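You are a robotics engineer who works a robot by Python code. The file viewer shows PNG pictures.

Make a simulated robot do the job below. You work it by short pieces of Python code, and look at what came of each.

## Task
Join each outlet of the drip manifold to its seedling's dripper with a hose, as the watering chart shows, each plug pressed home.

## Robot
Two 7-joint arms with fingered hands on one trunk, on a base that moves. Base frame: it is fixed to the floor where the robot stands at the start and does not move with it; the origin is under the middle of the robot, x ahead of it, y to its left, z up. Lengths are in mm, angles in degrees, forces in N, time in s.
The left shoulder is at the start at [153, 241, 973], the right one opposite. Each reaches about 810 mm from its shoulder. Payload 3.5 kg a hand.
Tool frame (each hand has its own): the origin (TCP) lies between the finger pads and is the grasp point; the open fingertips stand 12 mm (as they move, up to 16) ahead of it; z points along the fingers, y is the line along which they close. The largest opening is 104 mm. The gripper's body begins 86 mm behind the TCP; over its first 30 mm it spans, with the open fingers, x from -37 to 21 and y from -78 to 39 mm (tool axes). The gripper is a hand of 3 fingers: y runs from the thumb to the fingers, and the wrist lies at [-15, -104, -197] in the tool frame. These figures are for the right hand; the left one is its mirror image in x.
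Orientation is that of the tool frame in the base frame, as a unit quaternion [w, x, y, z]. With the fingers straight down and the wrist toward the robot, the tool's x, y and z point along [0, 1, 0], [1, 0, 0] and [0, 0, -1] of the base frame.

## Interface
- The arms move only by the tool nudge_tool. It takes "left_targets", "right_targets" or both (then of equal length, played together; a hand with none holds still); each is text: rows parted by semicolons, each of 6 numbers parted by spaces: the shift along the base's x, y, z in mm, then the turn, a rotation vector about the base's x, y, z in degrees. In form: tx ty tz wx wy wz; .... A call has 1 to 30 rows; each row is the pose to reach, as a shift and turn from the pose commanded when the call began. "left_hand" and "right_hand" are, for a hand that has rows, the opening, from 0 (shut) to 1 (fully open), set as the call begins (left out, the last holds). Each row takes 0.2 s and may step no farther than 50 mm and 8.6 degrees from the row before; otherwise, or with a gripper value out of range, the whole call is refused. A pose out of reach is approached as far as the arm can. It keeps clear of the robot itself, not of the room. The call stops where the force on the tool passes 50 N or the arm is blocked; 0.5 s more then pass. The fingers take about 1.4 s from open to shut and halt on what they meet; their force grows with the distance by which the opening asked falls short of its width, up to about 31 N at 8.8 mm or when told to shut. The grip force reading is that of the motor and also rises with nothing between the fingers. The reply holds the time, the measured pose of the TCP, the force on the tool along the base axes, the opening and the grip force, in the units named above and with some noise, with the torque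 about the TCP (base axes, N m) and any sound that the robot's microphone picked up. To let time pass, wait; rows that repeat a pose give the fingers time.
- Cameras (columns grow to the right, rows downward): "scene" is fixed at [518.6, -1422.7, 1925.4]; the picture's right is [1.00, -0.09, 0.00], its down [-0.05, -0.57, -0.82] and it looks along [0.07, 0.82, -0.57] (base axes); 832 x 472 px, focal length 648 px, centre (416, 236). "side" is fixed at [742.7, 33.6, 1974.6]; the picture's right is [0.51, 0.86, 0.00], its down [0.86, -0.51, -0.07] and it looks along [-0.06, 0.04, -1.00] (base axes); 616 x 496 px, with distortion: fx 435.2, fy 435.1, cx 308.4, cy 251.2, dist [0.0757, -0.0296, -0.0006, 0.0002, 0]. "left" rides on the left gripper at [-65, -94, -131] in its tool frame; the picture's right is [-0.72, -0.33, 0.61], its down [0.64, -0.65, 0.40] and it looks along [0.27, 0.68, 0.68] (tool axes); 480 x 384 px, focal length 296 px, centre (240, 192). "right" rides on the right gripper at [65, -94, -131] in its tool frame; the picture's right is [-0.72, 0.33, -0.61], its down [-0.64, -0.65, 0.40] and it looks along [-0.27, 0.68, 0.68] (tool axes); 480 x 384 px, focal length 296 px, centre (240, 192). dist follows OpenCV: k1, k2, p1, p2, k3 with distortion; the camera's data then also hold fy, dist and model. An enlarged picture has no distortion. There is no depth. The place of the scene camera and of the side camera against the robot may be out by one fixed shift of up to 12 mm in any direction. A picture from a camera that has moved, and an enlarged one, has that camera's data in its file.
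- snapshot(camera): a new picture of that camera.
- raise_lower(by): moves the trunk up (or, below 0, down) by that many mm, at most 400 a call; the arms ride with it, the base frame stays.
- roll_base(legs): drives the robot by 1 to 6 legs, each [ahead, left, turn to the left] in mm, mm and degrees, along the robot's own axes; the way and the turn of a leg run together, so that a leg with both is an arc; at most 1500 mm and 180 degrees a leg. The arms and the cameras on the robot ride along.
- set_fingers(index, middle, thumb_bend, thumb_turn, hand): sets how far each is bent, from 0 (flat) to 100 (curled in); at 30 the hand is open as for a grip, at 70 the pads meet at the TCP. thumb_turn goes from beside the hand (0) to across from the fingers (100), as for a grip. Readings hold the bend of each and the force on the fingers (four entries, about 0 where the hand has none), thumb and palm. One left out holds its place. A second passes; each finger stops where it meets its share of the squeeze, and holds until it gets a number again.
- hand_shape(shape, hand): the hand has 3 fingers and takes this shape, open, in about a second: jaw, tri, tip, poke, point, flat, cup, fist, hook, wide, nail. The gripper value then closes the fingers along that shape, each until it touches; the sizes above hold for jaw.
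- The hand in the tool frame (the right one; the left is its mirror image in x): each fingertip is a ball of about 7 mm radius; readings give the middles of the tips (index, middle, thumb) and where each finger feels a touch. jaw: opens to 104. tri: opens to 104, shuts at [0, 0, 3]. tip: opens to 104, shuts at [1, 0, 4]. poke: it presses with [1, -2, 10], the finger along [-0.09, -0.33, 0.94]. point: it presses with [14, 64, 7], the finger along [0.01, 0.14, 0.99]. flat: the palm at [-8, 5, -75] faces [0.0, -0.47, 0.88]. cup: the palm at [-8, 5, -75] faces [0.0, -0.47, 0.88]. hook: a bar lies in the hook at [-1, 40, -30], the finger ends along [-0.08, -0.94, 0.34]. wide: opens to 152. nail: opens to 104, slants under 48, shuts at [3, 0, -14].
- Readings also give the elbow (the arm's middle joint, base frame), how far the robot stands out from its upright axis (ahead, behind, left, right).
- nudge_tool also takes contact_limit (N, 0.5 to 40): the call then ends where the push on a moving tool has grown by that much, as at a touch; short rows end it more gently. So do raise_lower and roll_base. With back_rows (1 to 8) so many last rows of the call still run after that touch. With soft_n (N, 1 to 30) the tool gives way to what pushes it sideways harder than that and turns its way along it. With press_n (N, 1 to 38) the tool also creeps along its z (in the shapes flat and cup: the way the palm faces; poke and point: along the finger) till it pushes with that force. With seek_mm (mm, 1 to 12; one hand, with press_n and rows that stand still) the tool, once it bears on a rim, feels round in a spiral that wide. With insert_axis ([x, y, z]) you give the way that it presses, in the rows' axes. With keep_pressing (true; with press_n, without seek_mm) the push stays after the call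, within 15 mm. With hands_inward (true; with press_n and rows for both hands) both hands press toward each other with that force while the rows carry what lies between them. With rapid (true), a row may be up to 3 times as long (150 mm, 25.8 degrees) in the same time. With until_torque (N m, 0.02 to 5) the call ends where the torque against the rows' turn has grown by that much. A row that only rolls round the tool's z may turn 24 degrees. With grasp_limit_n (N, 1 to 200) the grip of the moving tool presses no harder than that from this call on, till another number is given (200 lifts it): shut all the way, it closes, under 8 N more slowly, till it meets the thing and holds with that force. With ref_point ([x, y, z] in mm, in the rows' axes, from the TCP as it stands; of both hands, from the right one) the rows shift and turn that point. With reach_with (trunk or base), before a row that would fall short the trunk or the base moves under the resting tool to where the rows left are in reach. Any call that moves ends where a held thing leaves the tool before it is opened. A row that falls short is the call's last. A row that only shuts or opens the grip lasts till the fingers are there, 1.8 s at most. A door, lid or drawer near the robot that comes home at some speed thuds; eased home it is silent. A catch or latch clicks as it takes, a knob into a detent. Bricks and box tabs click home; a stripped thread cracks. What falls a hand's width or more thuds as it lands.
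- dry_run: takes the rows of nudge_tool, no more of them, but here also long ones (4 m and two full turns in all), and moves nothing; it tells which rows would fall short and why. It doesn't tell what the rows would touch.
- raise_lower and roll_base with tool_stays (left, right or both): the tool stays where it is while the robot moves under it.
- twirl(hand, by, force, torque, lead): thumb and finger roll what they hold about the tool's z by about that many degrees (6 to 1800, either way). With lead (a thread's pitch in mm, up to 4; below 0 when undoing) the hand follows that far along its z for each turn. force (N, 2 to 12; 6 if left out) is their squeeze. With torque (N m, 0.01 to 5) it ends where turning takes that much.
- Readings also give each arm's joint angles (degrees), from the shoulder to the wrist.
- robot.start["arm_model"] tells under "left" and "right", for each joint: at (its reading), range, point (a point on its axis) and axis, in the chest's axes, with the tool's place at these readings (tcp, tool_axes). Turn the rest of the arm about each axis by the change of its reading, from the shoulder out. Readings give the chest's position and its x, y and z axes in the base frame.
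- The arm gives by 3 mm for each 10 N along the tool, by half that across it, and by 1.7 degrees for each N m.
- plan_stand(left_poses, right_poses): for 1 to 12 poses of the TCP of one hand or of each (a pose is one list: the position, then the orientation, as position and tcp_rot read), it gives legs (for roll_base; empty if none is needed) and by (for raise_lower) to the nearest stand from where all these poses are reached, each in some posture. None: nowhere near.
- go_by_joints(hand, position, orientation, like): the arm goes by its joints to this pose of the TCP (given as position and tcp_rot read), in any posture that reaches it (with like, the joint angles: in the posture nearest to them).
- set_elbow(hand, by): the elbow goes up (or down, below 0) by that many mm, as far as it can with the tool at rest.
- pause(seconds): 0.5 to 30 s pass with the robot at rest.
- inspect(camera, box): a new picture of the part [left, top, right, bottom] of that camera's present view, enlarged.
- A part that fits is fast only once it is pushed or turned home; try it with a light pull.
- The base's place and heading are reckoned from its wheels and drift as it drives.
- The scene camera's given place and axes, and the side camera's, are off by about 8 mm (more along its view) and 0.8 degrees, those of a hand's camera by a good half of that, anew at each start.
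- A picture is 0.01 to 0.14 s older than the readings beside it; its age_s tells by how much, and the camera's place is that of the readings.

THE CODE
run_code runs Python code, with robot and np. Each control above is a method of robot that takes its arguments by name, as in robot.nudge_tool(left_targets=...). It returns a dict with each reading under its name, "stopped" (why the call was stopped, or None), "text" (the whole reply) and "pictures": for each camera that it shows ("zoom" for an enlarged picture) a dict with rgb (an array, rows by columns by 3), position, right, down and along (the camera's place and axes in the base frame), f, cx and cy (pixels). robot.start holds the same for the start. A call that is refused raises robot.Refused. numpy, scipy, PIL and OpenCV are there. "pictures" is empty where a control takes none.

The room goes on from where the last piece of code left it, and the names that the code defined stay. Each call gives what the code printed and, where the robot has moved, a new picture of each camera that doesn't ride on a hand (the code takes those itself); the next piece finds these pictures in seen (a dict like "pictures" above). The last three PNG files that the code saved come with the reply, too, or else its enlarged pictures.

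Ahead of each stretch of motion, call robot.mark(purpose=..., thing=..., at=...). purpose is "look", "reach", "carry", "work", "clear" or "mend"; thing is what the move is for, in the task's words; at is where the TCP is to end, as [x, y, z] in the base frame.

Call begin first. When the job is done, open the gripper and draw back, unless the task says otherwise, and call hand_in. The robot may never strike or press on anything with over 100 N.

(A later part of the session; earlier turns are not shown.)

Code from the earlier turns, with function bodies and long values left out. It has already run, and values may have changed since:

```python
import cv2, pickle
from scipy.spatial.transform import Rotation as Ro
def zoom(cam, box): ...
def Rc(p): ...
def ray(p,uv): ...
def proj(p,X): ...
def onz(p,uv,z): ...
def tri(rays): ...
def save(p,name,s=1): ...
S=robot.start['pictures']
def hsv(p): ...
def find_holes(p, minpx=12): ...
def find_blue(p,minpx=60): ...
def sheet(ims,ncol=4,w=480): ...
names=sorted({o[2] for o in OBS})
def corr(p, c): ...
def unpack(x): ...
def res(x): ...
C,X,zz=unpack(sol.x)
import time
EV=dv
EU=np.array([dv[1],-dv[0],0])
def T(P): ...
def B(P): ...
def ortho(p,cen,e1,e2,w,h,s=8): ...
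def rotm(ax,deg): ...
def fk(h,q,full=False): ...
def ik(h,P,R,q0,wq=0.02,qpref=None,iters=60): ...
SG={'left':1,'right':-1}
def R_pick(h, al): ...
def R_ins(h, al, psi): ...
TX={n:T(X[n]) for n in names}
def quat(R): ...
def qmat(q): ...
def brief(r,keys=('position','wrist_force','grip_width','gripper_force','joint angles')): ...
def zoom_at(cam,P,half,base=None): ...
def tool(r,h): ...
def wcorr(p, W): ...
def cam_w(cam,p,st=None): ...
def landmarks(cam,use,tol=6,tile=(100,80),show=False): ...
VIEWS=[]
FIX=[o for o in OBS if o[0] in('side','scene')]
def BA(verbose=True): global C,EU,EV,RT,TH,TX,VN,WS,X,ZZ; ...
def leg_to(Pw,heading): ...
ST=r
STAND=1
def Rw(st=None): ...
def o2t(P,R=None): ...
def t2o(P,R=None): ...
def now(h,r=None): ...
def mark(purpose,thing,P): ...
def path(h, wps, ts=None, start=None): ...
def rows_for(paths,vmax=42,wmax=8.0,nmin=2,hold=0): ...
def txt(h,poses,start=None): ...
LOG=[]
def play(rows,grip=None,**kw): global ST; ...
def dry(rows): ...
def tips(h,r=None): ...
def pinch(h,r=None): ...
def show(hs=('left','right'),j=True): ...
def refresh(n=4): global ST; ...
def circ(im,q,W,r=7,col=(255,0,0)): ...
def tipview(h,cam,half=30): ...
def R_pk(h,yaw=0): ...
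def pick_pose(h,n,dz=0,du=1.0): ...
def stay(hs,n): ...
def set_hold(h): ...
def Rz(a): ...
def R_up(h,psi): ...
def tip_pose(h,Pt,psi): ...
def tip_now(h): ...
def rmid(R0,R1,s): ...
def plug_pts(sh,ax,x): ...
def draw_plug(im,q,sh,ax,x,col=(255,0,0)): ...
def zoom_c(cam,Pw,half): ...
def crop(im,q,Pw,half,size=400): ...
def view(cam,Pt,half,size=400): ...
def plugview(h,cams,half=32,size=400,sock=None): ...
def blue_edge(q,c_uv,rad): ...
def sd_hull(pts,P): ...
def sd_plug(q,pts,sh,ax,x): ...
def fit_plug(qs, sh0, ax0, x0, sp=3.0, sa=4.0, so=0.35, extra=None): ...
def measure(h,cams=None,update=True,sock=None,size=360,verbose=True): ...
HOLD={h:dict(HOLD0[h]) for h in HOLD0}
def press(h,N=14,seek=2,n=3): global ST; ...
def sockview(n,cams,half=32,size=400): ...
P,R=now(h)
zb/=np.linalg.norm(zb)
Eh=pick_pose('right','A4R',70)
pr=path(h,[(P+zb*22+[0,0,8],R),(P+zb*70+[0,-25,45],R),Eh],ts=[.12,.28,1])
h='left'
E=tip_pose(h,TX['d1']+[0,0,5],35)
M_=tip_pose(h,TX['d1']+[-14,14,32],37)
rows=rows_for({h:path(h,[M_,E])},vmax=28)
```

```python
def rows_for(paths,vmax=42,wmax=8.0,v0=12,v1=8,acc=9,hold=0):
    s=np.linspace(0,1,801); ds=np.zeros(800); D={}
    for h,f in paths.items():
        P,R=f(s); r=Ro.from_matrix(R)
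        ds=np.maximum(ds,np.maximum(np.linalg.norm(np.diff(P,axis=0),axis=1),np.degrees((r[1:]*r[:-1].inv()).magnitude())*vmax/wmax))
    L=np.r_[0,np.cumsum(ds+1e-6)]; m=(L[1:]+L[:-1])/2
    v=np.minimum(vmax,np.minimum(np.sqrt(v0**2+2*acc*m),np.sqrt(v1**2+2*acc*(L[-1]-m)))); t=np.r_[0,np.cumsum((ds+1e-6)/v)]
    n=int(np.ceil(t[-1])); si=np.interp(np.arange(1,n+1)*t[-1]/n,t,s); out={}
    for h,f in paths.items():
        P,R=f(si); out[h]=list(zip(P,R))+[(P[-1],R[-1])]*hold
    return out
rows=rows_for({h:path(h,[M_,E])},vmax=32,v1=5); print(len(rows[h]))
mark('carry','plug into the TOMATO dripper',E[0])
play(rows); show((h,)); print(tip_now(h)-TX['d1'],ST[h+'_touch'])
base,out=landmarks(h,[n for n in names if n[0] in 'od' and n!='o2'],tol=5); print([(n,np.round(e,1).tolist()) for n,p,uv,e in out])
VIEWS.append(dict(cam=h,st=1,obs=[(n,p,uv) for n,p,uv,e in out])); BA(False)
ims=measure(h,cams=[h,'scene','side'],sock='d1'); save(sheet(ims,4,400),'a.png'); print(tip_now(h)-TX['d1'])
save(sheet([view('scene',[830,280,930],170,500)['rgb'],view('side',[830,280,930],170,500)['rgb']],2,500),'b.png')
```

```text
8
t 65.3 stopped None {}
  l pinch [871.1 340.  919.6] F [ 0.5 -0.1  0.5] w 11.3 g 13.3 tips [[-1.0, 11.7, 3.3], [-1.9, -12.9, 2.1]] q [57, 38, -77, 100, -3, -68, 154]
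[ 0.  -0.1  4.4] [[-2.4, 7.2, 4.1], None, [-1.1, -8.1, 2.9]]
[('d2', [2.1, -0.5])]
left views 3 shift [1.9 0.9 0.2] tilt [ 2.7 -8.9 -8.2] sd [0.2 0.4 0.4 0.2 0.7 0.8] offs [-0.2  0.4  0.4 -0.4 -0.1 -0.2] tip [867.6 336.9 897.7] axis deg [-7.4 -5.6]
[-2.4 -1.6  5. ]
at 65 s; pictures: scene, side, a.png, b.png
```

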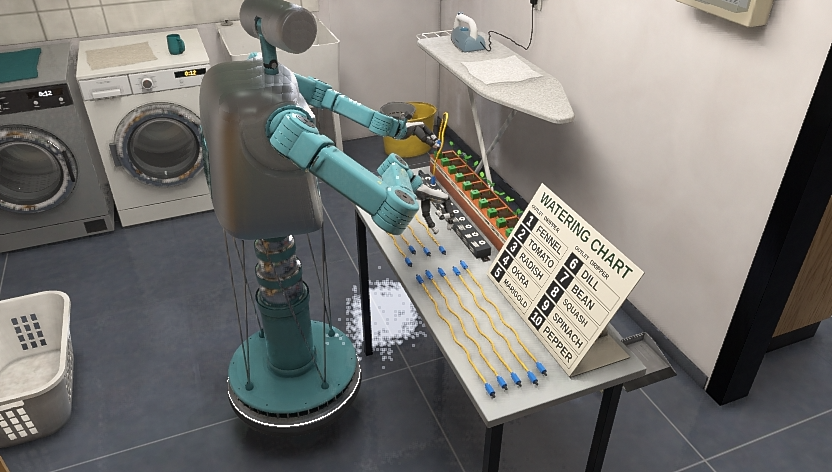

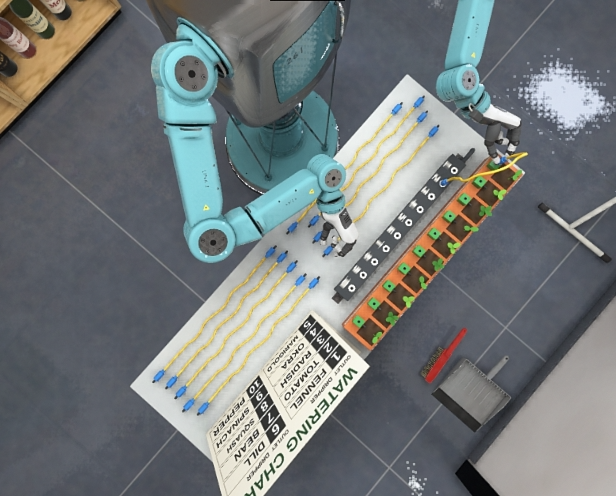

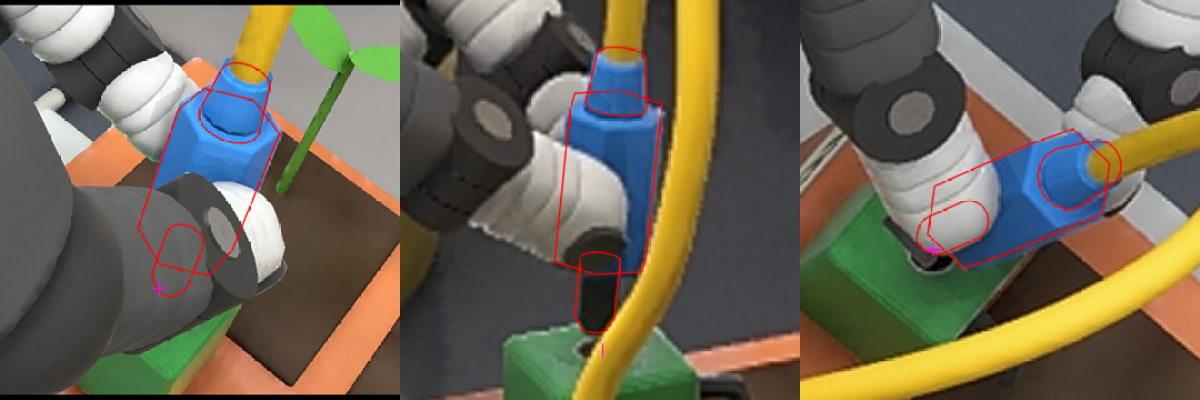

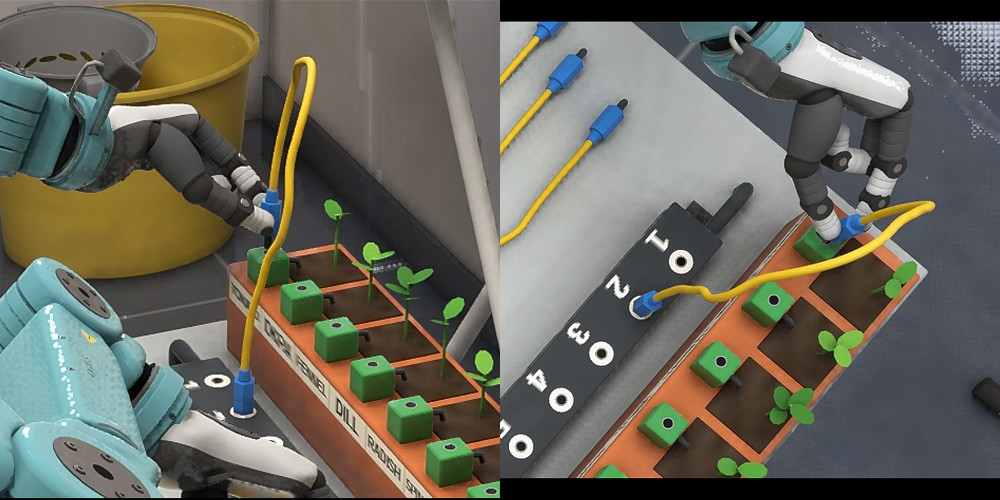

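```python
for cam in ('side','scene'):
    base,out=landmarks(cam,[n for n in names if n[0] in 'od' and n!='o2'],tol=5,tile=(100,80) if cam=='side' else (130,74)); print(cam,[(n,np.round(e,1).tolist()) for n,p,uv,e in out])
print([(c,n,np.round((uv-proj(corr(p,C[c]),X[n]))/p['f']*np.linalg.norm(X[n]-p['position']),1).tolist()) for c,p,n,uv in FIX if n in('d1','d2','d3')])
ims=[]
for cam in ('scene','side'):
    q=view(cam,TX['d1'],16,500); im=q['rgb'].copy(); cv2.drawMarker(im,tuple(int(v) for v in proj(q,X['d1'])),(255,0,255),cv2.MARKER_CROSS,12,1); ims.append(im)
save(sheet(ims,2,500),'a.png')
```

```text
side [('d2', [-0.0, 0.1]), ('d3', [-0.0, 0.1]), ('o1', [-0.1, 0.1]), ('d4', [0.1, 0.1]), ('d5', [0.0, 0.0]), ('o3', [-0.0, 0.1]), ('o4', [0.0, -0.0]), ('o5', [-0.0, -0.0]), ('o6', [0.0, -0.1]), ('d6', [-0.0, 0.1]), ('d7', [0.0, 0.0]), ('d8', [0.0, 0.0]), ('o10', [-0.0, -0.1]), ('o7', [0.0, -0.0]), ('o8', [-0.0, -0.1]), ('o9', [-0.0, -0.1]), ('d10', [-0.0, -0.0]), ('d9', [-0.0, 0.0])]
scene [('d2', [-0.1, -0.1]), ('d3', [-0.1, -0.0]), ('d4', [-0.2, -0.1]), ('d5', [-0.1, -0.1]), ('o1', [-0.1, -0.1]), ('d10', [0.0, -0.1]), ('d6', [-0.1, -0.1]), ('d7', [-0.2, -0.2]), ('d8', [-0.1, -0.1]), ('d9', [-0.1, -0.0]), ('o6', [0.3, -0.1]), ('o7', [-0.0, -0.0]), ('o8', [-0.0, -0.1]), ('o10', [-0.0, -0.1]), ('o9', [0.0, -0.1])]
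[('side', 'd1', [0.0, -0.0]), ('side', 'd2', [0.0, 0.0]), ('side', 'd3', [0.0, -0.0]), ('side', 'd3', [-0.0, 0.1]), ('scene', 'd2', [-0.1, -0.1]), ('scene', 'd3', [-0.1, 0.0])]
at 65 s; pictures: a.png
```

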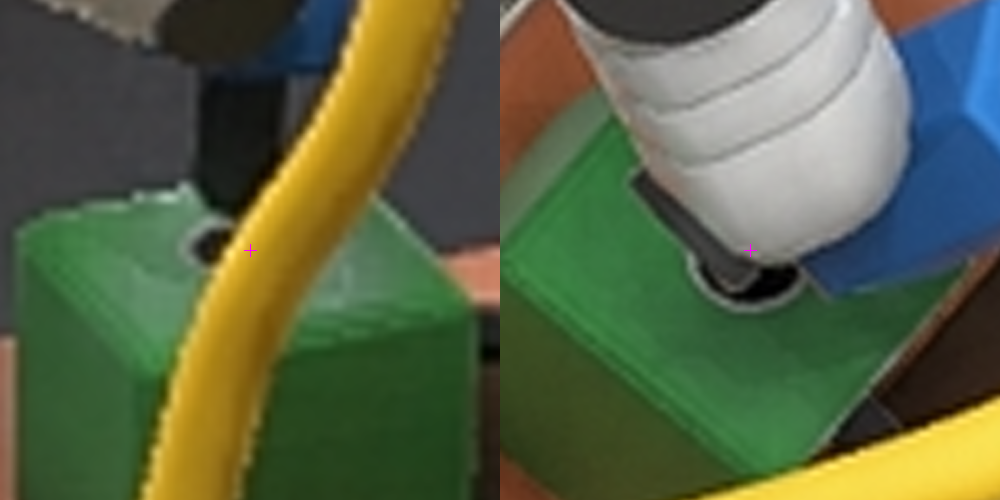

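```python
def enter(h,n,psi,frac=.8,depth=7):
    P,R=now(h); R1=rmid(R,R_up(h,psi),frac); tl=HOLD[h]['sh']+11*HOLD[h]['ax']; z0=(tip_now(h)-TX[n])[2]
    ang=np.degrees(Ro.from_matrix(R1@R.T).magnitude()); rows=[]
    if ang>6: rows.append((((TX[n]+[0,0,max(3,z0-1)])+tip_now(h))/2-rmid(R,R1,.5)@tl,rmid(R,R1,.5)))
    for z in (max(2.5,z0-2),.5,-3,-depth): rows.append((TX[n]+[0,0,z]-R1@tl,R1))
    return play({h:rows},contact_limit=5)
mark('work','press plug into the TOMATO dripper',TX['d1']+[0,0,11])
enter(h,'d1',35); show((h,),False); print(tip_now(h)-TX['d1'],ST.get('heard'))
ims=plugview(h,[h,'scene','side'],sock='d1')
if not ST['stopped']:
    press(h,10); show((h,),False); print(tip_now(h)-TX['d1']); ims+=sockview('d1',[h,'scene','side'])
save(sheet(ims,3,360),'a.png')
```

```text
t 66.8 stopped None {}
  l pinch [870.9 338.4 909.4] F [-2.1  0.   2.7] w 10.2 g 27.9 tips [[-2.5, 10.1, 3.6], [-1.9, -12.9, 2.1]]
[-0.  -1.2 -6.2] None
{'stopped': None, 'time_s': 83.5, 'the left tool went since the first touch': [-2.3, -0.3, -2.7]}
t 83.5 stopped None {}
  l pinch [868.7 339.8 906.4] F [-0.8  0.9  6.5] w 8.2 g 31.1 tips [[0.3, 8.8, 4.3], [1.2, -12.0, 1.6]]
[-1.  -0.7 -6.7]
at 84 s; pictures: scene, side, a.png
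```

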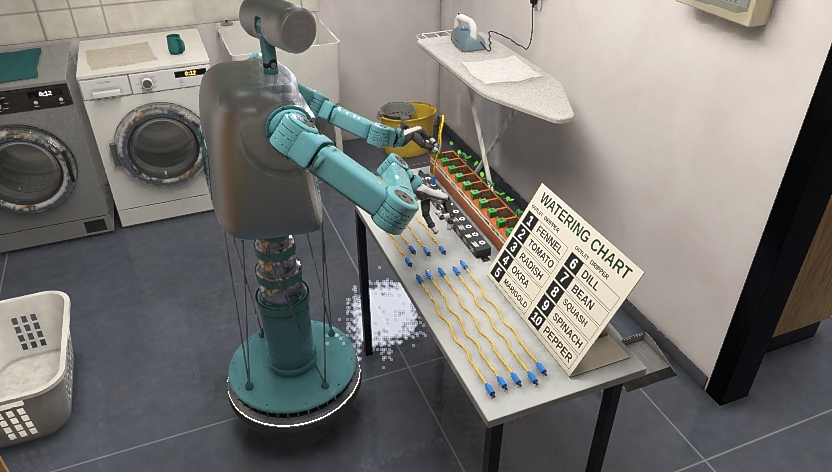

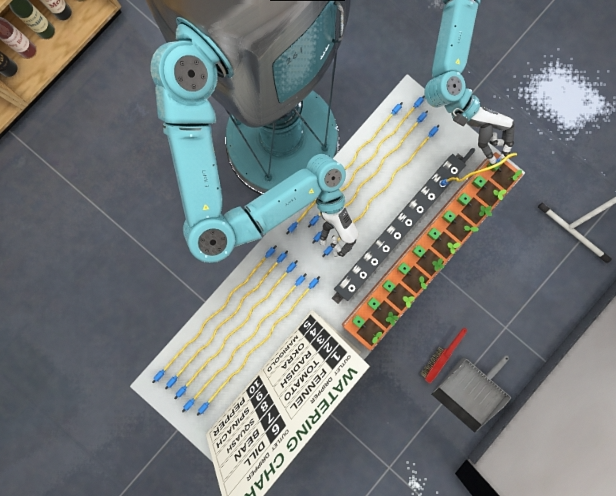

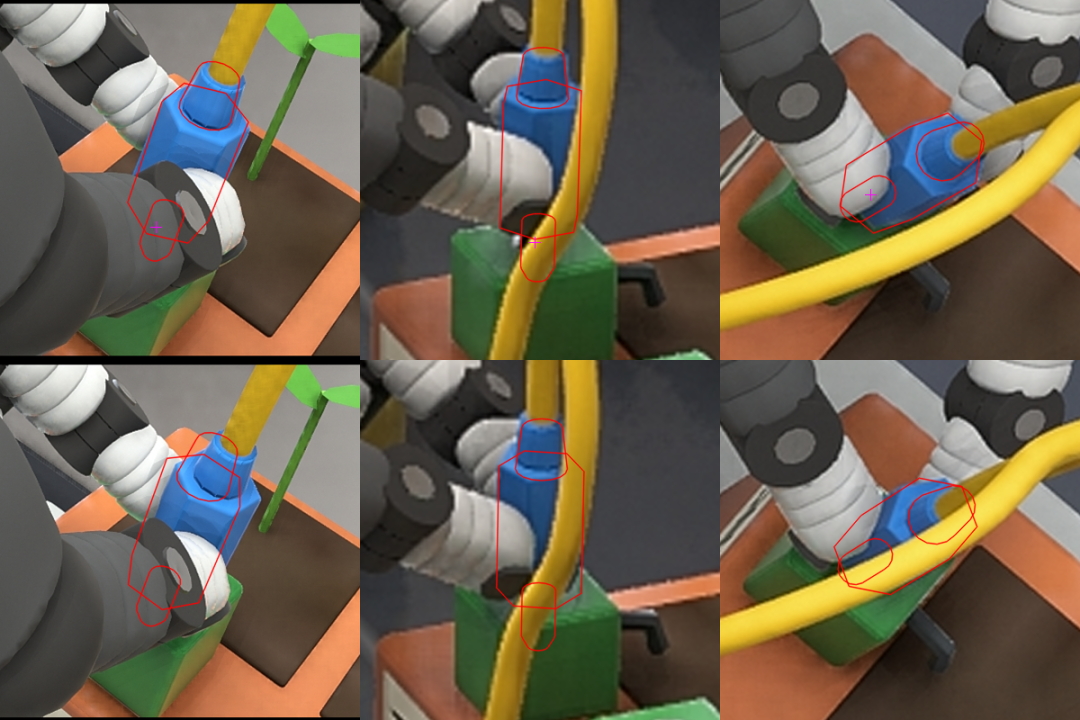

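```python
print(ST['left_touch'],ST['left_finger forces'],ST['left_ft_torque'],ST.get('left_mean force'))
P,R=now(h); print([ (P+R@np.array(t)-TX['d1']) for t in ST['left_touch'] if t is not None], [P+R@t-TX['d1'] for t in tips(h)])
ims=measure(h,cams=[h,'scene','side'],sock='d1',size=480); save(sheet(ims,4,480),'a.png'); print(tip_now(h)-TX['d1'],HOLD[h])
print([l for l in LOG[-2].split('\n') if 'left' in l])
```

```text
[[-2.3, 6.0, 5.9], None, [0.1, -8.5, 4.5]] [24.4, 0.0, 0.1, 0.0, 24.6, 0.1] [-0.04, -0.06, -0.01] [-2.1, -0.52, 5.89]
[array([ 6.3,  5.2, 15.3]), array([-3.6, -5.5, 12.8])] [array([ 5.6,  9.2, 14.2]), array([-49.9,  29.7,  40.2]), array([-8.1, -6.8, 13.1])]
left views 3 shift [-0.1 -1.6 -1.7] tilt [0.1 5.1 7.4] sd [0.3 0.4 0.4 0.9 1.1 1.7] offs [-0.4 -0.1  0.4 -0.2 -0.4  0.1] tip [869.8 338.2 884.3] axis deg [1.3 3.2]
[-0.1 -0.4 -8.4] {'sh': array([ 8.9, -3.9, 10.4]), 'ax': array([ 0.8, -0. ,  0.5]), 'x': array([-0. ,  1. ,  0.1])}
['left_position: [725.4, 582.1, 909.2]', 'left_tcp_rot: [0.48, 0.139, 0.866, -0.027]', 'left_wrist_force: [-2.0, -0.6, 2.7]', 'left_ft_torque: [-0.04, 0.01, -0.03]', 'left_grip_width: 10.2', 'left_gripper_force: 27.9', 'left_shape: tip', 'left_bend: [67.0, 100.0, 64.0, 100.0]', 'left_finger forces: [17.3, 0.1, 0.1, 0.0, 18.2, 0.0]', 'left_fingertips: [[-2.5, 10.1, 3.6], [8.6, -1.9, -58.9], [-1.9, -12.9, 2.1]]', 'left_touch: [[-2.8, 6.0, 3.9], -, [-2.2, -9.1, 3.4]]', 'left_joint angles: [51.4, 35.0, -75.0, 97.2, -16.1, -68.9, 154.6]', 'left_elbow: [311.4, 688.7, 1050.0]', "left joints allow a turn about the tool's z of: [200.0, -220.0]", 'trunk travel left (down, up): [-326.0, 428.0]']
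at 84 s; pictures: a.png
```

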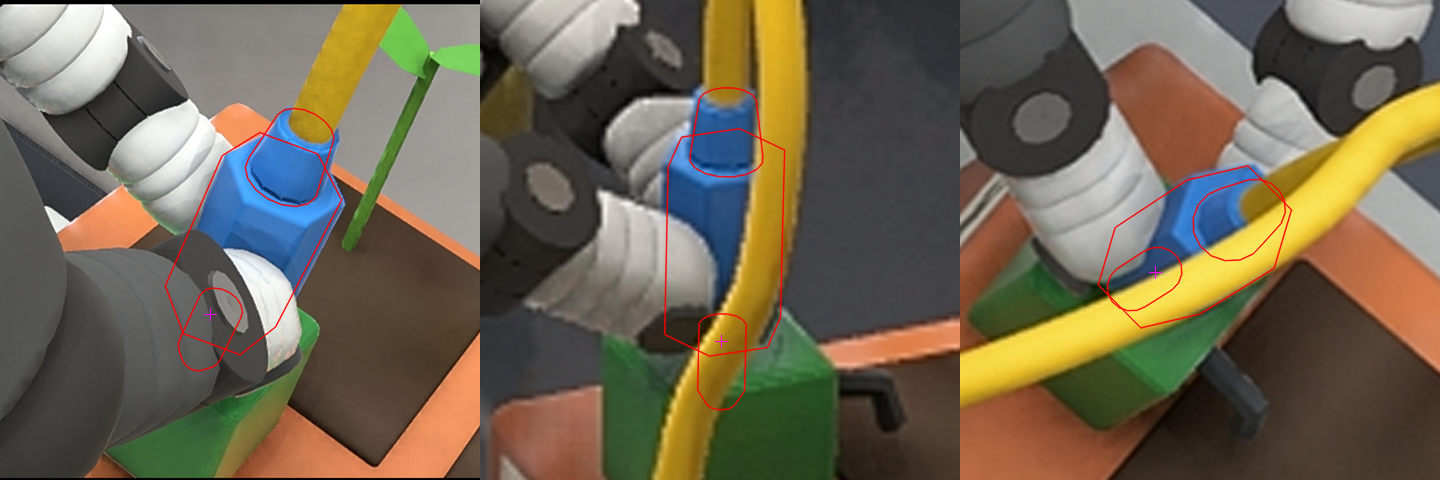

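```python
mark('work','press plug into the TOMATO dripper',now(h)[0]-[0,0,4])
press(h,14,seek=0,n=5); show((h,),False); print(tip_now(h)-TX['d1'],ST['left_finger forces'],ST['left_touch'])
save(sheet(sockview('d1',[h,'scene','side']),3,400),'a.png')
```

```text
{'stopped': None, 'time_s': 84.8, 'heard': 'snap'}
t 84.8 stopped None {}
  l pinch [867.4 339.3 903.7] F [-3.2  2.3 11.8] w 8.1 g 31.1 tips [[-1.0, 8.2, 2.7], [-0.8, -12.3, 1.6]]
[ -1.2  -0.3 -12.7] [25.5, 0.0, 0.0, 0.0, 26.5, 0.0] [[-1.9, 5.0, 4.4], None, [-2.3, -7.7, 4.4]]
at 85 s; pictures: scene, side, a.png
```

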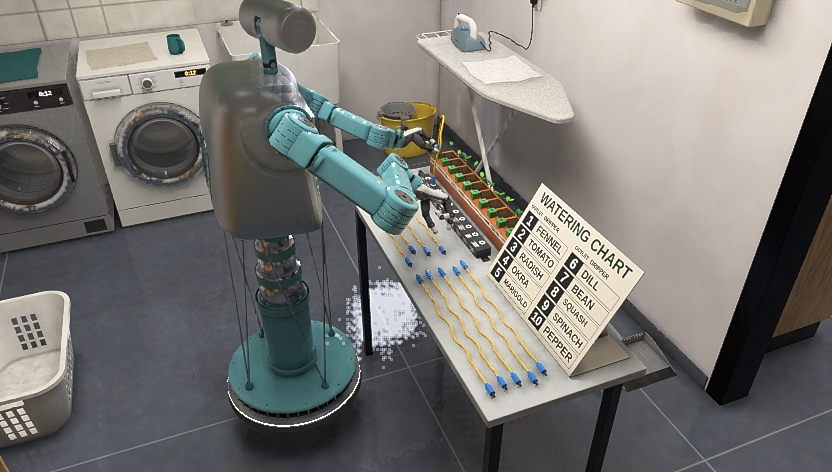

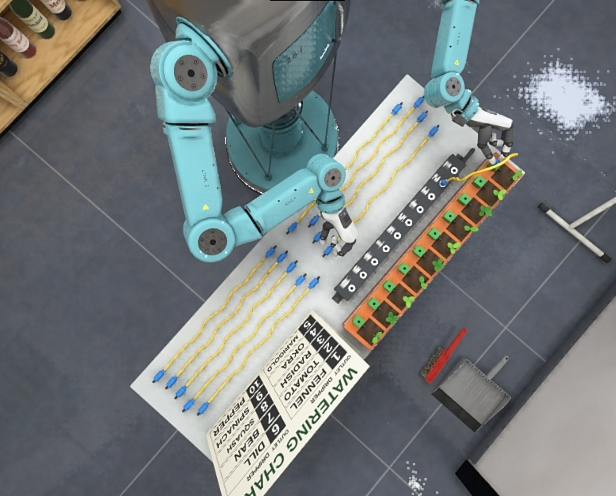

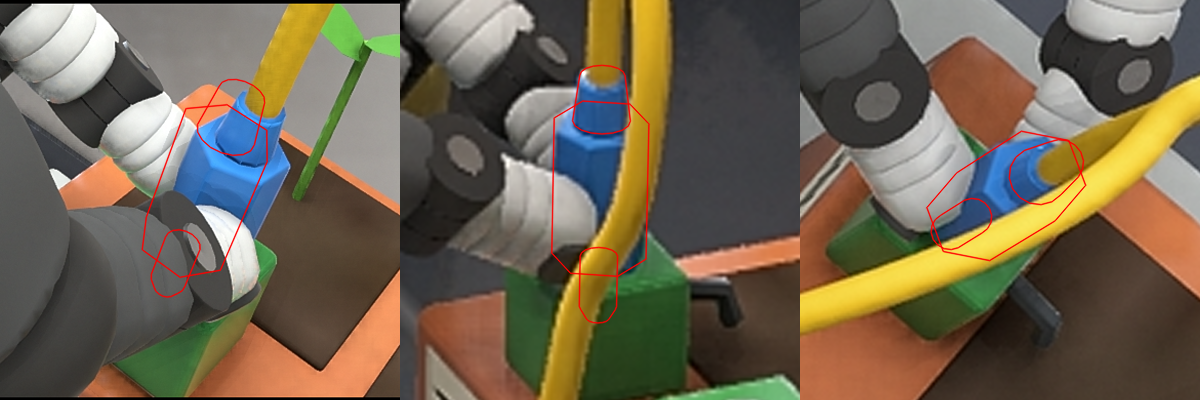

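```python
def pull(h,N=2,n=5):
    global ST
    P0=now(h)[0]
    ST=robot.nudge_tool(**{h+'_targets':'; '.join(['0 0 0 0 0 0']*n)},press_n=N,insert_axis=[0,0,1]); LOG.append(ST['text'])
    print('pull: moved',now(h)[0]-P0,'F',T(ST[h+'_wrist_force']),'mean',ST.get(h+'_mean force'),ST.get('heard'),ST['stopped'])
mark('work','light pull on the plug in the TOMATO dripper',now(h)[0]+[0,0,3])
pull(h); show((h,),False)
save(sheet(sockview('d1',[h,'scene','side']),3,360),'a.png')
```

```text
pull: moved [ 0.1 -0.4  2. ] F [-0.3  0.4 -5.6] mean [-0.54, 0.93, -1.96] None None
t 86.2 stopped None {}
  l pinch [867.1 339.3 904.5] F [-0.3  0.4 -5.6] w 7.9 g 31.0 tips [[-1.0, 8.2, 2.7], [1.8, -12.1, 2.1]]
at 86 s; pictures: scene, side, a.png
```

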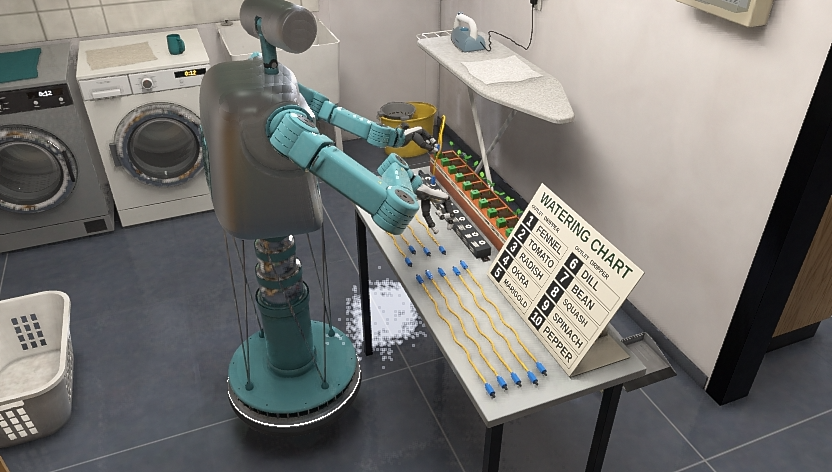

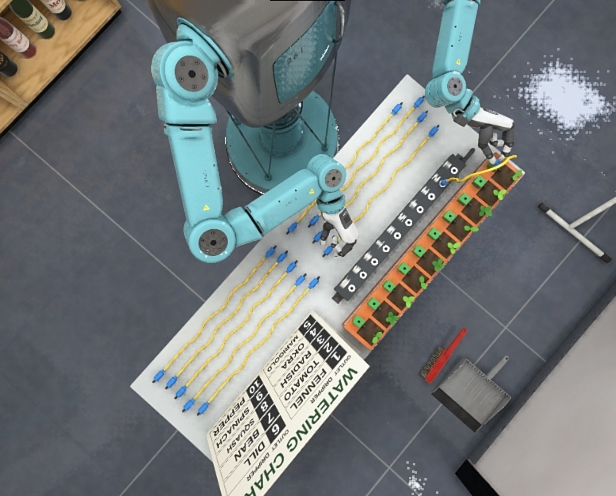

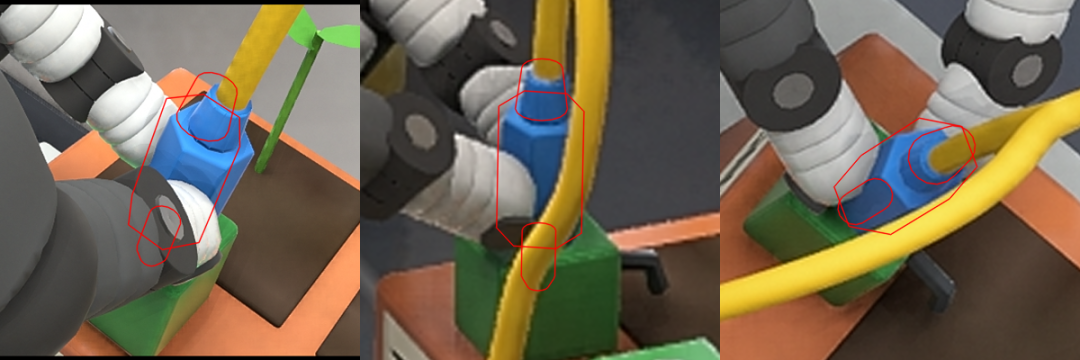

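```python
def leave(h,end,back=60,side=0,up=35,grip=.25,extra=None,other=None):
    P,R=now(h); zb=-R[:,2].copy(); zb[2]=0; zb/=np.linalg.norm(zb)
    wps=[(P+zb*20+[0,0,7],R),(P+zb*back+[0,side,up],R)]+(extra or [])+[end]
    rows=rows_for({h:path(h,wps)},v0=8); rows[h]=[(P,R)]*2+rows[h]
    return rows
Eh=pick_pose('left','A4L',45)
rows=leave(h,Eh,back=65,up=25); print(len(rows[h]))
mark('clear','plug in the TOMATO dripper',Eh[0])
play(rows,grip={h:.25}); show(); print(ST.get('heard'))
save(sheet(sockview('d1',['scene','side'],size=300)+sockview('o2',['scene','side'],size=300),4,300),'a.png')
save(sheet([view('scene',[830,280,930],170,500)['rgb'],view('side',[830,280,930],170,500)['rgb']],2,500),'b.png')
```

```text
20
t 92.2 stopped None {}
  l pinch [699.6 337.7 856.5] F [0.5 0.  0.2] w 26.6 g 0.0 tips [[-0.9, 20.9, 4.0], [0.0, -21.4, 2.5]] q [64, 23, -95, 108, 13, -110, 70]
  r pinch [698.  -92.3 880.2] F [ 0.3  0.1 -0.1] w 25.9 g 0.2 tips [[0.2, 18.9, 3.9], [-0.6, -22.2, 2.1]] q [58, 45, -84, 121, 8, -103, 59]
None
at 92 s; pictures: scene, side, a.png, b.png
```

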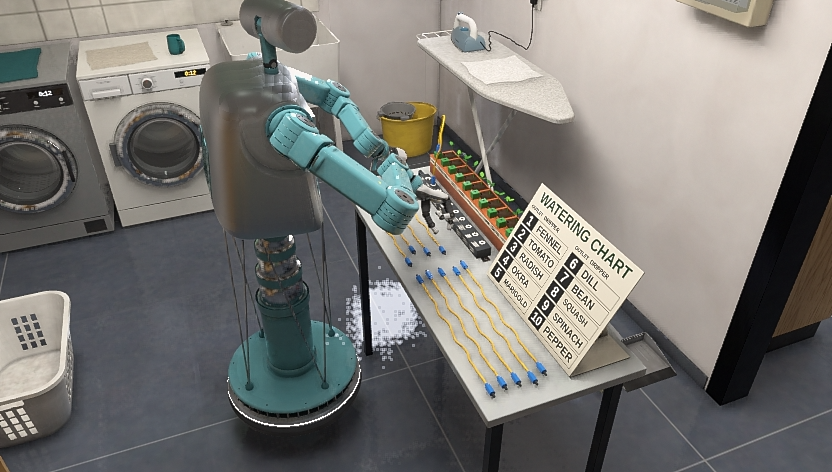

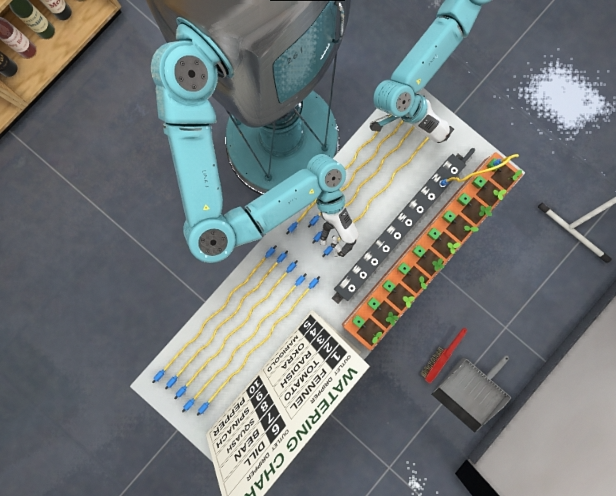

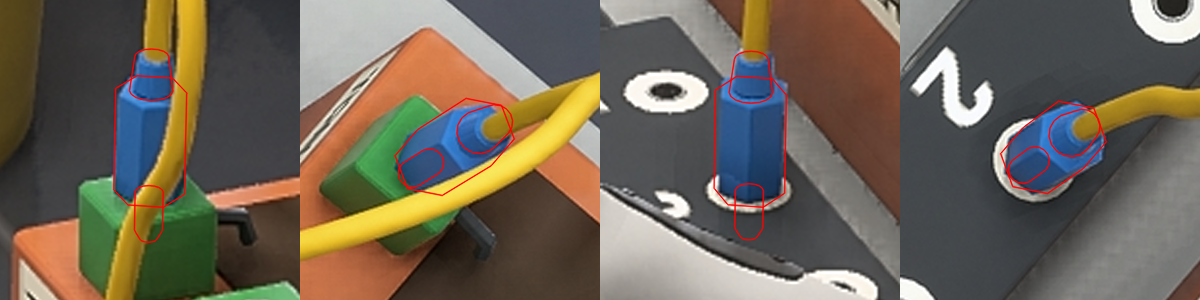

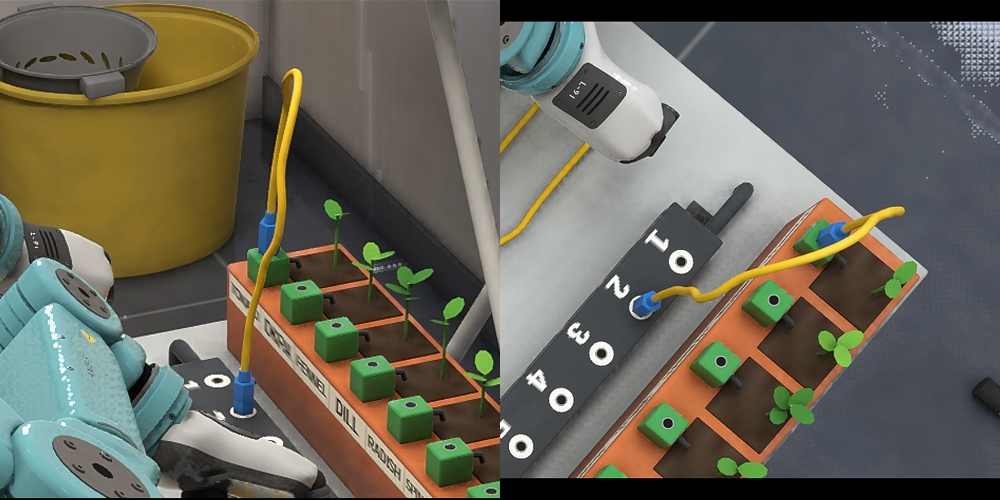

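```python
PL={}
def measure_table(n,cams,size=300):
    s=1 if n[-1]=='L' else -1; ax=EV*s; sh=X[n]+14*ax; sh[2]=ZZ[2]
    qs=[q for q in (view(c,T(sh-10*ax),30,size) for c in cams) if q is not None]
    (sh,ax,x),p,sd,k=fit_plug(qs,sh,ax,EU,sp=2.5,sa=4,extra=lambda sh,ax:np.array([(sh[2]-ZZ[2])/.5,ax[2]/.015])); ims=[]
    for q in qs:
        im=q['rgb'].copy(); draw_plug(im,q,sh,ax,x); ims.append(im)
    PL[n]=(T(sh),T(ax)); print(n,'views',k,'shift',T(p[:3]),'axis',np.degrees(T(ax)[[0,2]]),'roll',round(p[5]),'sd',sd,'offs',p[6:]); return ims
ims=measure_table('A4L',['left','side','scene'])+measure_table('A4R',['right','side','scene']); save(sheet(ims,6,250),'a.png')
def yellow(q):
    H=hsv(q); return (H[...,0]>17)&(H[...,0]<32)&(H[...,1]>130)&(H[...,2]>90)
def carve(cen,half,box,step=3):
    qs=[view(c,cen,half,600) for c in ('side','scene')]
    g=np.stack(np.meshgrid(*[np.arange(a,b,step) for a,b in box],indexing='ij'),-1).reshape(-1,3); ok=np.ones(len(g),bool)
    for q in qs:
        m=yellow(q); uv=proj(q,B(g)).astype(int); ins=(uv>=0).all(1)&(uv<600).all(1); uv=np.clip(uv,0,599); ok&=ins&m[uv[:,1],uv[:,0]]
    return g[ok]
V=carve([830,280,930],170,[(770,930),(200,400),(860,1100)])
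for z in range(870,1100,20):
    s=V[(V[:,2]>=z)&(V[:,2]<z+4)]
    if len(s): print(z,'u',s[:,0].min(),s[:,0].max(),'v',sorted(set((s[:,1]//10*10).tolist())))
```

```text
A4L views 1 shift [ 0.8 -1.   0.2] axis [-0.6 -0.1] roll 14 sd [0.4 0.7 0.5 0.8 0.8 3.5] offs [0.1 0. ]
A4R views 3 shift [-0.3  0.2 -1.3] axis [-1.6  0.4] roll -1 sd [0.2 0.3 0.3 0.5 0.3 0.7] offs [ 0.   0.4  0.1  0.4 -0.1 -0.7]
870 u 809 902 v [230, 240, 250, 360, 370, 380, 390]
890 u 806 899 v [220, 230, 240, 340, 350, 360, 370, 380]
910 u 806 893 v [220, 230, 240, 310, 320, 330, 340, 350, 360, 370, 380]
930 u 803 890 v [210, 220, 230, 250, 260, 270, 280, 290, 300, 310, 320, 330, 340, 350, 360]
950 u 803 887 v [200, 210, 220, 230, 240, 250, 260, 270, 280, 290, 300, 310, 320, 330, 340, 350]
970 u 821 884 v [210, 220, 230, 240, 250, 260, 270, 280, 290, 310, 320, 330, 340]
990 u 818 881 v [200, 210, 220, 230, 240, 250, 260, 270, 300, 310, 320, 330]
1010 u 809 878 v [200, 210, 220, 230, 240, 250, 260, 270, 280, 290, 300, 310, 320]
1030 u 818 872 v [200, 210, 220, 230, 240, 250, 260, 270, 280, 290, 300, 310]
1050 u 818 863 v [200, 210, 220, 230, 240, 250, 260, 270, 280, 290]
1070 u 818 851 v [200, 210, 220, 230, 240, 250]
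1090 u 821 830 v [200, 210]
at 92 s; pictures: a.png
```

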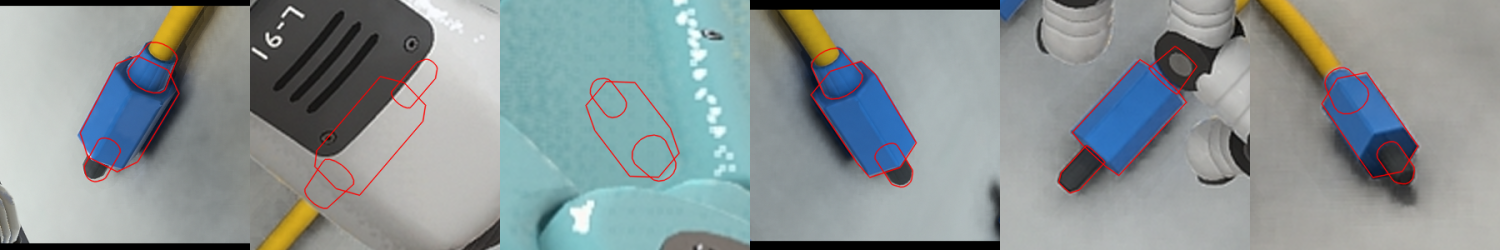

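```python
GS=15.5; ZP=809.0
OFF={'left':np.array([-0.2,-1.0,3.4]),'right':np.array([0.2,-1.0,3.4])}
def pick_pose(h,n,dz=0,du=0.):
    if n in PL: sh,ax=PL[n]
    else: ax=np.array([0,SG[h],0.]); sh=TX[n]+14*ax
    yaw=np.degrees(np.arctan2(-ax[0]*SG[h],ax[1]*SG[h])); R=R_pk(h,yaw); G=sh-GS*ax+[du,0,0]; G[2]=ZP+dz
    return G-R@OFF[h],R
def set_hold(h,n):
    P,R=now(h); t=tips(h); G=(t[0]+t[2])/2; tc=ST.get(h+'_touch')
    if tc and tc[0] is not None and tc[2] is not None: G=(G+(np.array(tc[0])+np.array(tc[2]))/2)/2
    sh,ax=PL[n]; g=P+R@G; d=(sh-g)@ax
    HOLD[h]=dict(sh=G+d*(R.T@ax),ax=R.T@ax,x=R.T@np.cross(ax,[0,0,1.])); print(h,'grip from shoulder',round(d,1),'off axis',g-(sh-d*ax),'w',ST[h+'_grip_width'],'forces',ST[h+'_finger forces'])
def grab(hose,du=(0,0),**kw):
    N={'left':hose+'L','right':hose+'R'}; D=dict(zip(N,du))
    rows=rows_for({h:path(h,[pick_pose(h,N[h],16,D[h]),pick_pose(h,N[h],0,D[h])]) for h in N},vmax=30,v0=14,v1=3,acc=6)
    mark('reach','both plugs of the next hose',rows['right'][-1][0])
    play(rows,**kw); show(j=False)
    for h in N: print(h,'err',now(h)[0]-rows[h][-1][0],ST.get(h+'_touch'))
    if ST['stopped'] or max(abs(ST[h+'_wrist_force'][2]) for h in N)>7 or max(np.linalg.norm(now(h)[0]-rows[h][-1][0]) for h in N)>2.5: print('NOT CLOSED'); return False
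    ST.update(robot.nudge_tool(left_targets='0 0 0 0 0 0',right_targets='0 0 0 0 0 0',left_hand=0,right_hand=0)); show(j=False)
    for h in N: set_hold(h,N[h])
    return True
PL['A4L']=(TX['A4L']+[0.3,13.7,0],np.array([0,1.,0]))
grab('A4')
save(sheet(plugview('left',['left'],size=300)+plugview('right',['right','scene'],size=300),3,300),'a.png')
```

```text
t 93.6 stopped None {}
  l pinch [700.1 333.3 810.1] F [ 0.2  0.3 -0.1] w 26.6 g 0.0 tips [[-0.9, 20.9, 4.0], [1.1, -20.6, 2.8]]
  r pinch [697.9 -87.7 809.7] F [0.1 0.4 1. ] w 25.9 g 0.1 tips [[0.2, 18.9, 3.9], [0.5, -21.3, 2.2]]
left err [ 0.8 -2.7  0.9] None
right err [0.5 2.2 0.5] [None, None, [2.8, -25.9, 11.8]]
NOT CLOSED
at 94 s; pictures: scene, side, a.png
```

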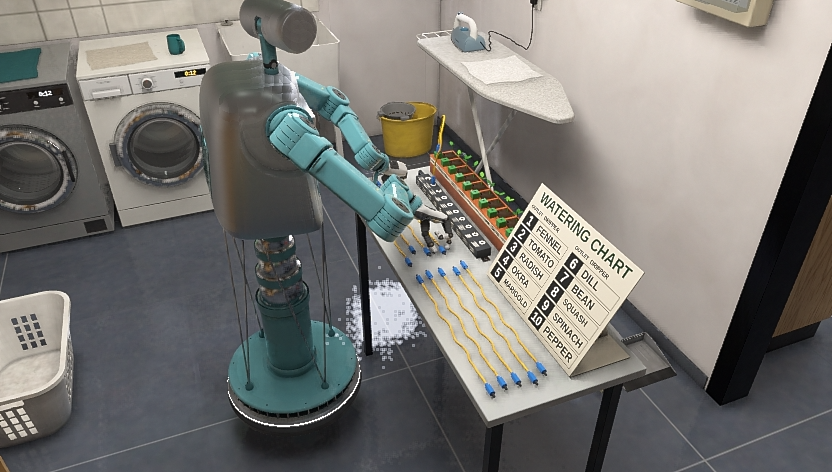

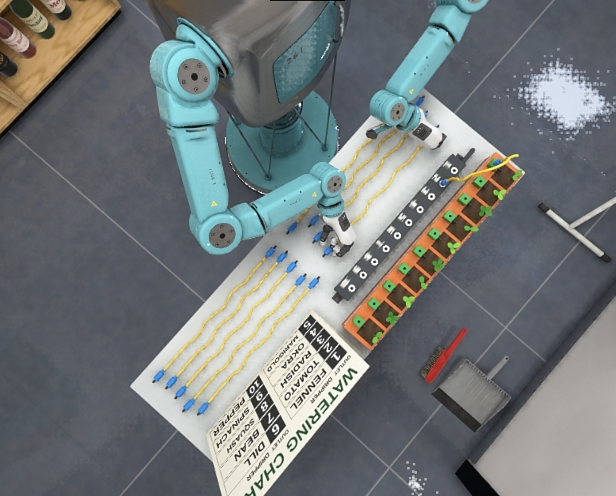

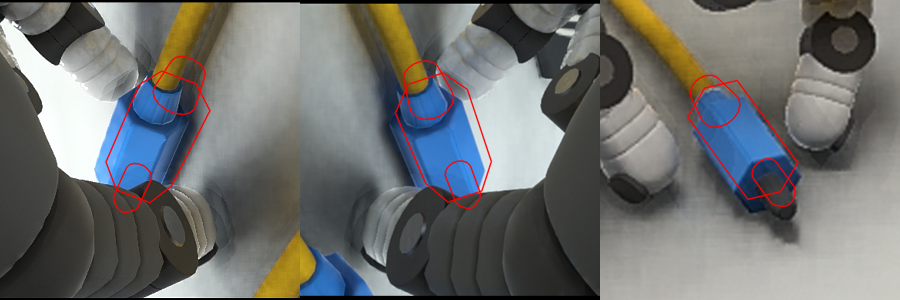

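```python
def close_on(N):
    global ST
    ST=robot.nudge_tool(left_targets='0 0 0 0 0 0',right_targets='0 0 0 0 0 0',left_hand=0,right_hand=0); show(j=False)
    for h in N: set_hold(h,N[h])
N={'left':'A4L','right':'A4R'}
play({h:[pick_pose(h,N[h])] for h in N}); show(j=False)
close_on(N)
save(sheet(plugview('left',['left'],size=300)+plugview('right',['right','scene'],size=300),3,300),'a.png')
def carry_rows(ho,o,psi_o,wait,psi_w,lift=95,zh=10):
    hw='left' if ho=='right' else 'right'; paths={}
    Eo=tip_pose(ho,TX[o]+[0,0,zh],psi_o); Ew=tip_pose(hw,wait,psi_w)
    hd=np.array([np.cos(np.radians(psi_o)),-SG[ho]*np.sin(np.radians(psi_o)),0])
    for h,E in ((ho,Eo),(hw,Ew)):
        P,R=now(h); inw=np.array([0,-SG[h],0.])
        w1=(P+[2,0,30]+inw*4,R)
        Pm=P+(E[0]-P)*np.array([.25,.35,0])+[0,0,lift]+inw*8; w2=(Pm,rmid(R,E[1],.42))
        w3=(E[0]-hd*26+[0,0,26],E[1]) if h==ho else (E[0]+(Pm-E[0])*.1,rmid(R,E[1],.95))
        paths[h]=path(h,[w1,w2,w3,E],ts=[.09,.42,.86,1])
    rows=rows_for(paths,vmax=40,v0=8,v1=5)
    print(len(rows[ho]),'sep',[round(np.linalg.norm(a[0]-b[0])) for a,b in zip(rows['left'],rows['right'])][::2])
    return rows
rows=carry_rows('right','o6',35,[748,272,905],40); print(dry(rows)[:300])
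```

```text
t 94.3 stopped None {}
  l pinch [698.9 338.  809.2] F [-0.2 -1.9  2.4] w 26.6 g 0.1 tips [[-0.9, 20.9, 4.0], [1.1, -20.6, 2.8]]
  r pinch [697.7 -91.6 809.7] F [1.5 0.4 3. ] w 26.7 g 0.1 tips [[0.2, 18.9, 3.9], [0.5, -21.3, 2.2]]
t 95.8 stopped None {}
  l pinch [696.9 338.1 809. ] F [0.  1.1 3.9] w 10.8 g 14.1 tips [[-1.6, 9.7, 3.7], [1.3, -13.7, 3.6]]
  r pinch [697.6 -92.9 809.6] F [-0.4 -1.3 -0.2] w 10.3 g 13.6 tips [[0.9, 11.0, 4.3], [-1.5, -12.5, 3.2]]
left grip from shoulder 13.3 off axis [-0.5  0.  -1.4] w 10.8 forces [16.4, 0.0, 0.0, 0.1, 12.9, 0.1]
right grip from shoulder 12.9 off axis [0.2 0.  1.4] w 10.3 forces [13.0, 0.0, 0.0, 0.1, 12.8, 0.1]
19 sep [424, 404, 378, 354, 329, 308, 288, 266, 243, 241]
every row is in reach
left fingertips at the last pose, as now bent (base frame): [[636.0, 489.0, 930.0], [582.0, 495.0, 954.0], [625.0, 468.0, 928.0]]
right fingertips at the last pose, as now bent (base frame): [[765.0, 283.0, 865.0], [720.0, 253.0, 888.0], [745.0, 297.0, 863.0]]
at 96 s; pictures: scene, side, a.png
```

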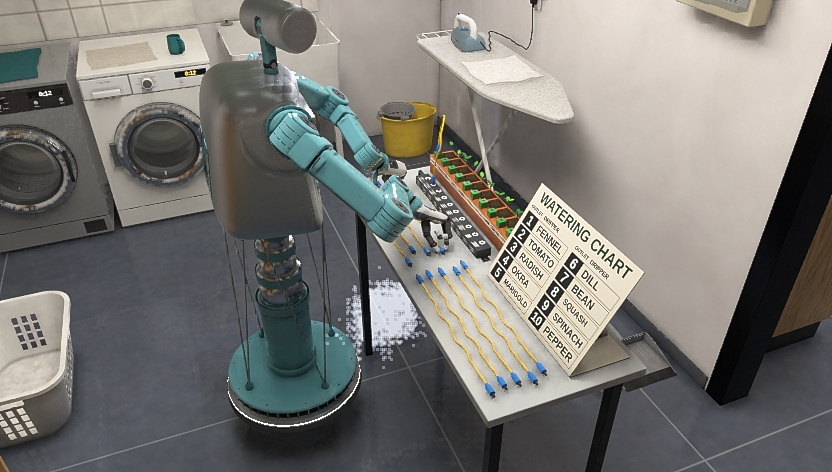

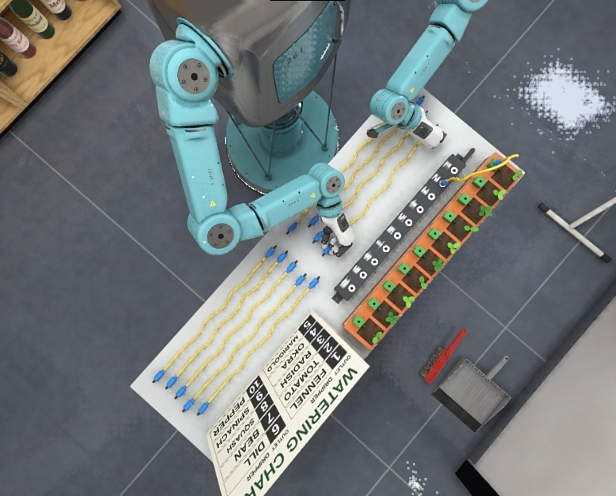

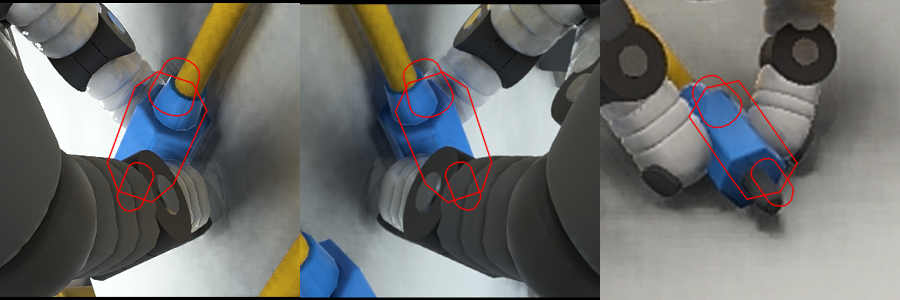

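```python
print(ST['pictures'].keys())
EXT={}
for h in ('left','right'):
    P,R=tool(robot.start,h); p=S[h]; EXT[h]=(R.T@(p['position']-P),Rc(p)@R); print(EXT[h][0])
def settle(wait=.7,n=3):
    time.sleep(wait)
    for h in ('left','right'):
        ps=[robot.snapshot(camera=h)['pictures'][h] for i in range(n)]
        Rs=[Rc(p).T@EXT[h][1] for p in ps]; R=Ro.from_matrix(Rs).mean().as_matrix(); P=np.mean([p['position']-r@EXT[h][0] for p,r in zip(ps,Rs)],0)
        ST[h+'_position']=P; ST[h+'_tcp_rot']=quat(R)
a=[now(h)[0] for h in ('left','right')]; settle(); print([now(h)[0]-x for h,x in zip(('left','right'),a)])
rows=carry_rows('right','o6',35,[748,272,905],40)
mark('carry','hose for outlet 6 and DILL',rows['right'][-1][0])
play(rows); show(); print([now(h)[0]-rows[h][-1][0] for h in rows]); settle(); print([now(h)[0]-rows[h][-1][0] for h in rows],ST.get('heard'))
FREE=lambda: [n for n in names if n[0] in 'od' and n not in DONE]
DONE={'o2','d1'}
def addviews(hs):
    for h in hs:
        base,out=landmarks(h,FREE(),tol=5); print(h,len(out),'landmarks, mean offset',np.mean([e for *_,e in out],0) if out else None)
        if out: VIEWS.append(dict(cam=h,st=STAND,obs=[(n,p,uv) for n,p,uv,e in out]))
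addviews(('left','right')); BA()
h='right'
ims=measure(h,cams=[h,'scene','side'],sock='o6'); save(sheet(ims,4,360),'a.png'); print(tip_now(h)-TX['o6'])
```

```text
dict_keys([])
[ -64.1  -94.6 -131.6]
[  66.9  -94.2 -131.1]
[array([ 0.5, -0.2, -1.4]), array([-1.1, -0.5, -0.1])]
18 sep [425, 403, 375, 349, 323, 302, 280, 255, 241]
t 99.9 stopped None {}
  l pinch [746.4 272.  930.5] F [-0.1 -0.1 -0.9] w 11.5 g 14.1 tips [[-2.0, 11.1, 3.9], [0.5, -13.9, 1.7]] q [39, 34, -72, 122, -20, -86, 145]
  r pinch [811.1  56.2 864.3] F [ 0.5 -0.3  0.5] w 11.6 g 14.1 tips [[0.9, 11.0, 4.3], [-1.5, -12.5, 3.2]] q [32, 27, -61, 101, -26, -71, 146]
[array([2.5, 2.1, 0.2]), array([-0.6, -0.7,  0.4])]
[array([ 1.7,  0.3, -1.5]), array([2. , 0.5, 2.2])] None
left 4 landmarks, mean offset [ 0.7 -0.6]
right 6 landmarks, mean offset [-1.4  0.6]
cost 46.4 n 196 z [830.49 892.9  809.66] [0.44 0.39 0.55] TH 17.55 o1 [808.84 283.87 830.5 ] o10 [ 808.89 -130.68  830.48] d1 [870.02 337.86 892.89]
  side [-10.71  -3.59  -2.31   0.03  -0.31  -0.31] +- [1.69 1.96 1.16 0.09 0.08 0.07]
  scene [-12.8    1.99  -5.43  -0.5    0.69   0.34] +- [2.55 1.89 2.58 0.05 0.07 0.09]
  right [-3.25 -1.11  4.27  0.19 -0.41  0.01] +- [0.41 0.35 0.55 0.07 0.07 0.06]
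  left [-3.81  3.67 -2.65  0.08  0.03 -0.06] +- [0.42 0.44 0.49 0.07 0.07 0.05]
 W {0: array([0., 0., 0.]), 1: array([-0.52,  4.78, -0.11])} view noise max [0.99 0.34 0.37 0.07 0.11 0.07]
right views 2 shift [-0.5  2.7  2.7] tilt [ 2.7  1.8 11.8] sd [0.3 0.3 0.5 0.6 0.4 1.3] offs [ 0.   0.1 -0.   0.1] tip [808.1  56.3 841.4] axis deg [-3.5 -0.2]
[-0.8  2.8 10.9]
at 100 s; pictures: scene, side, a.png
```

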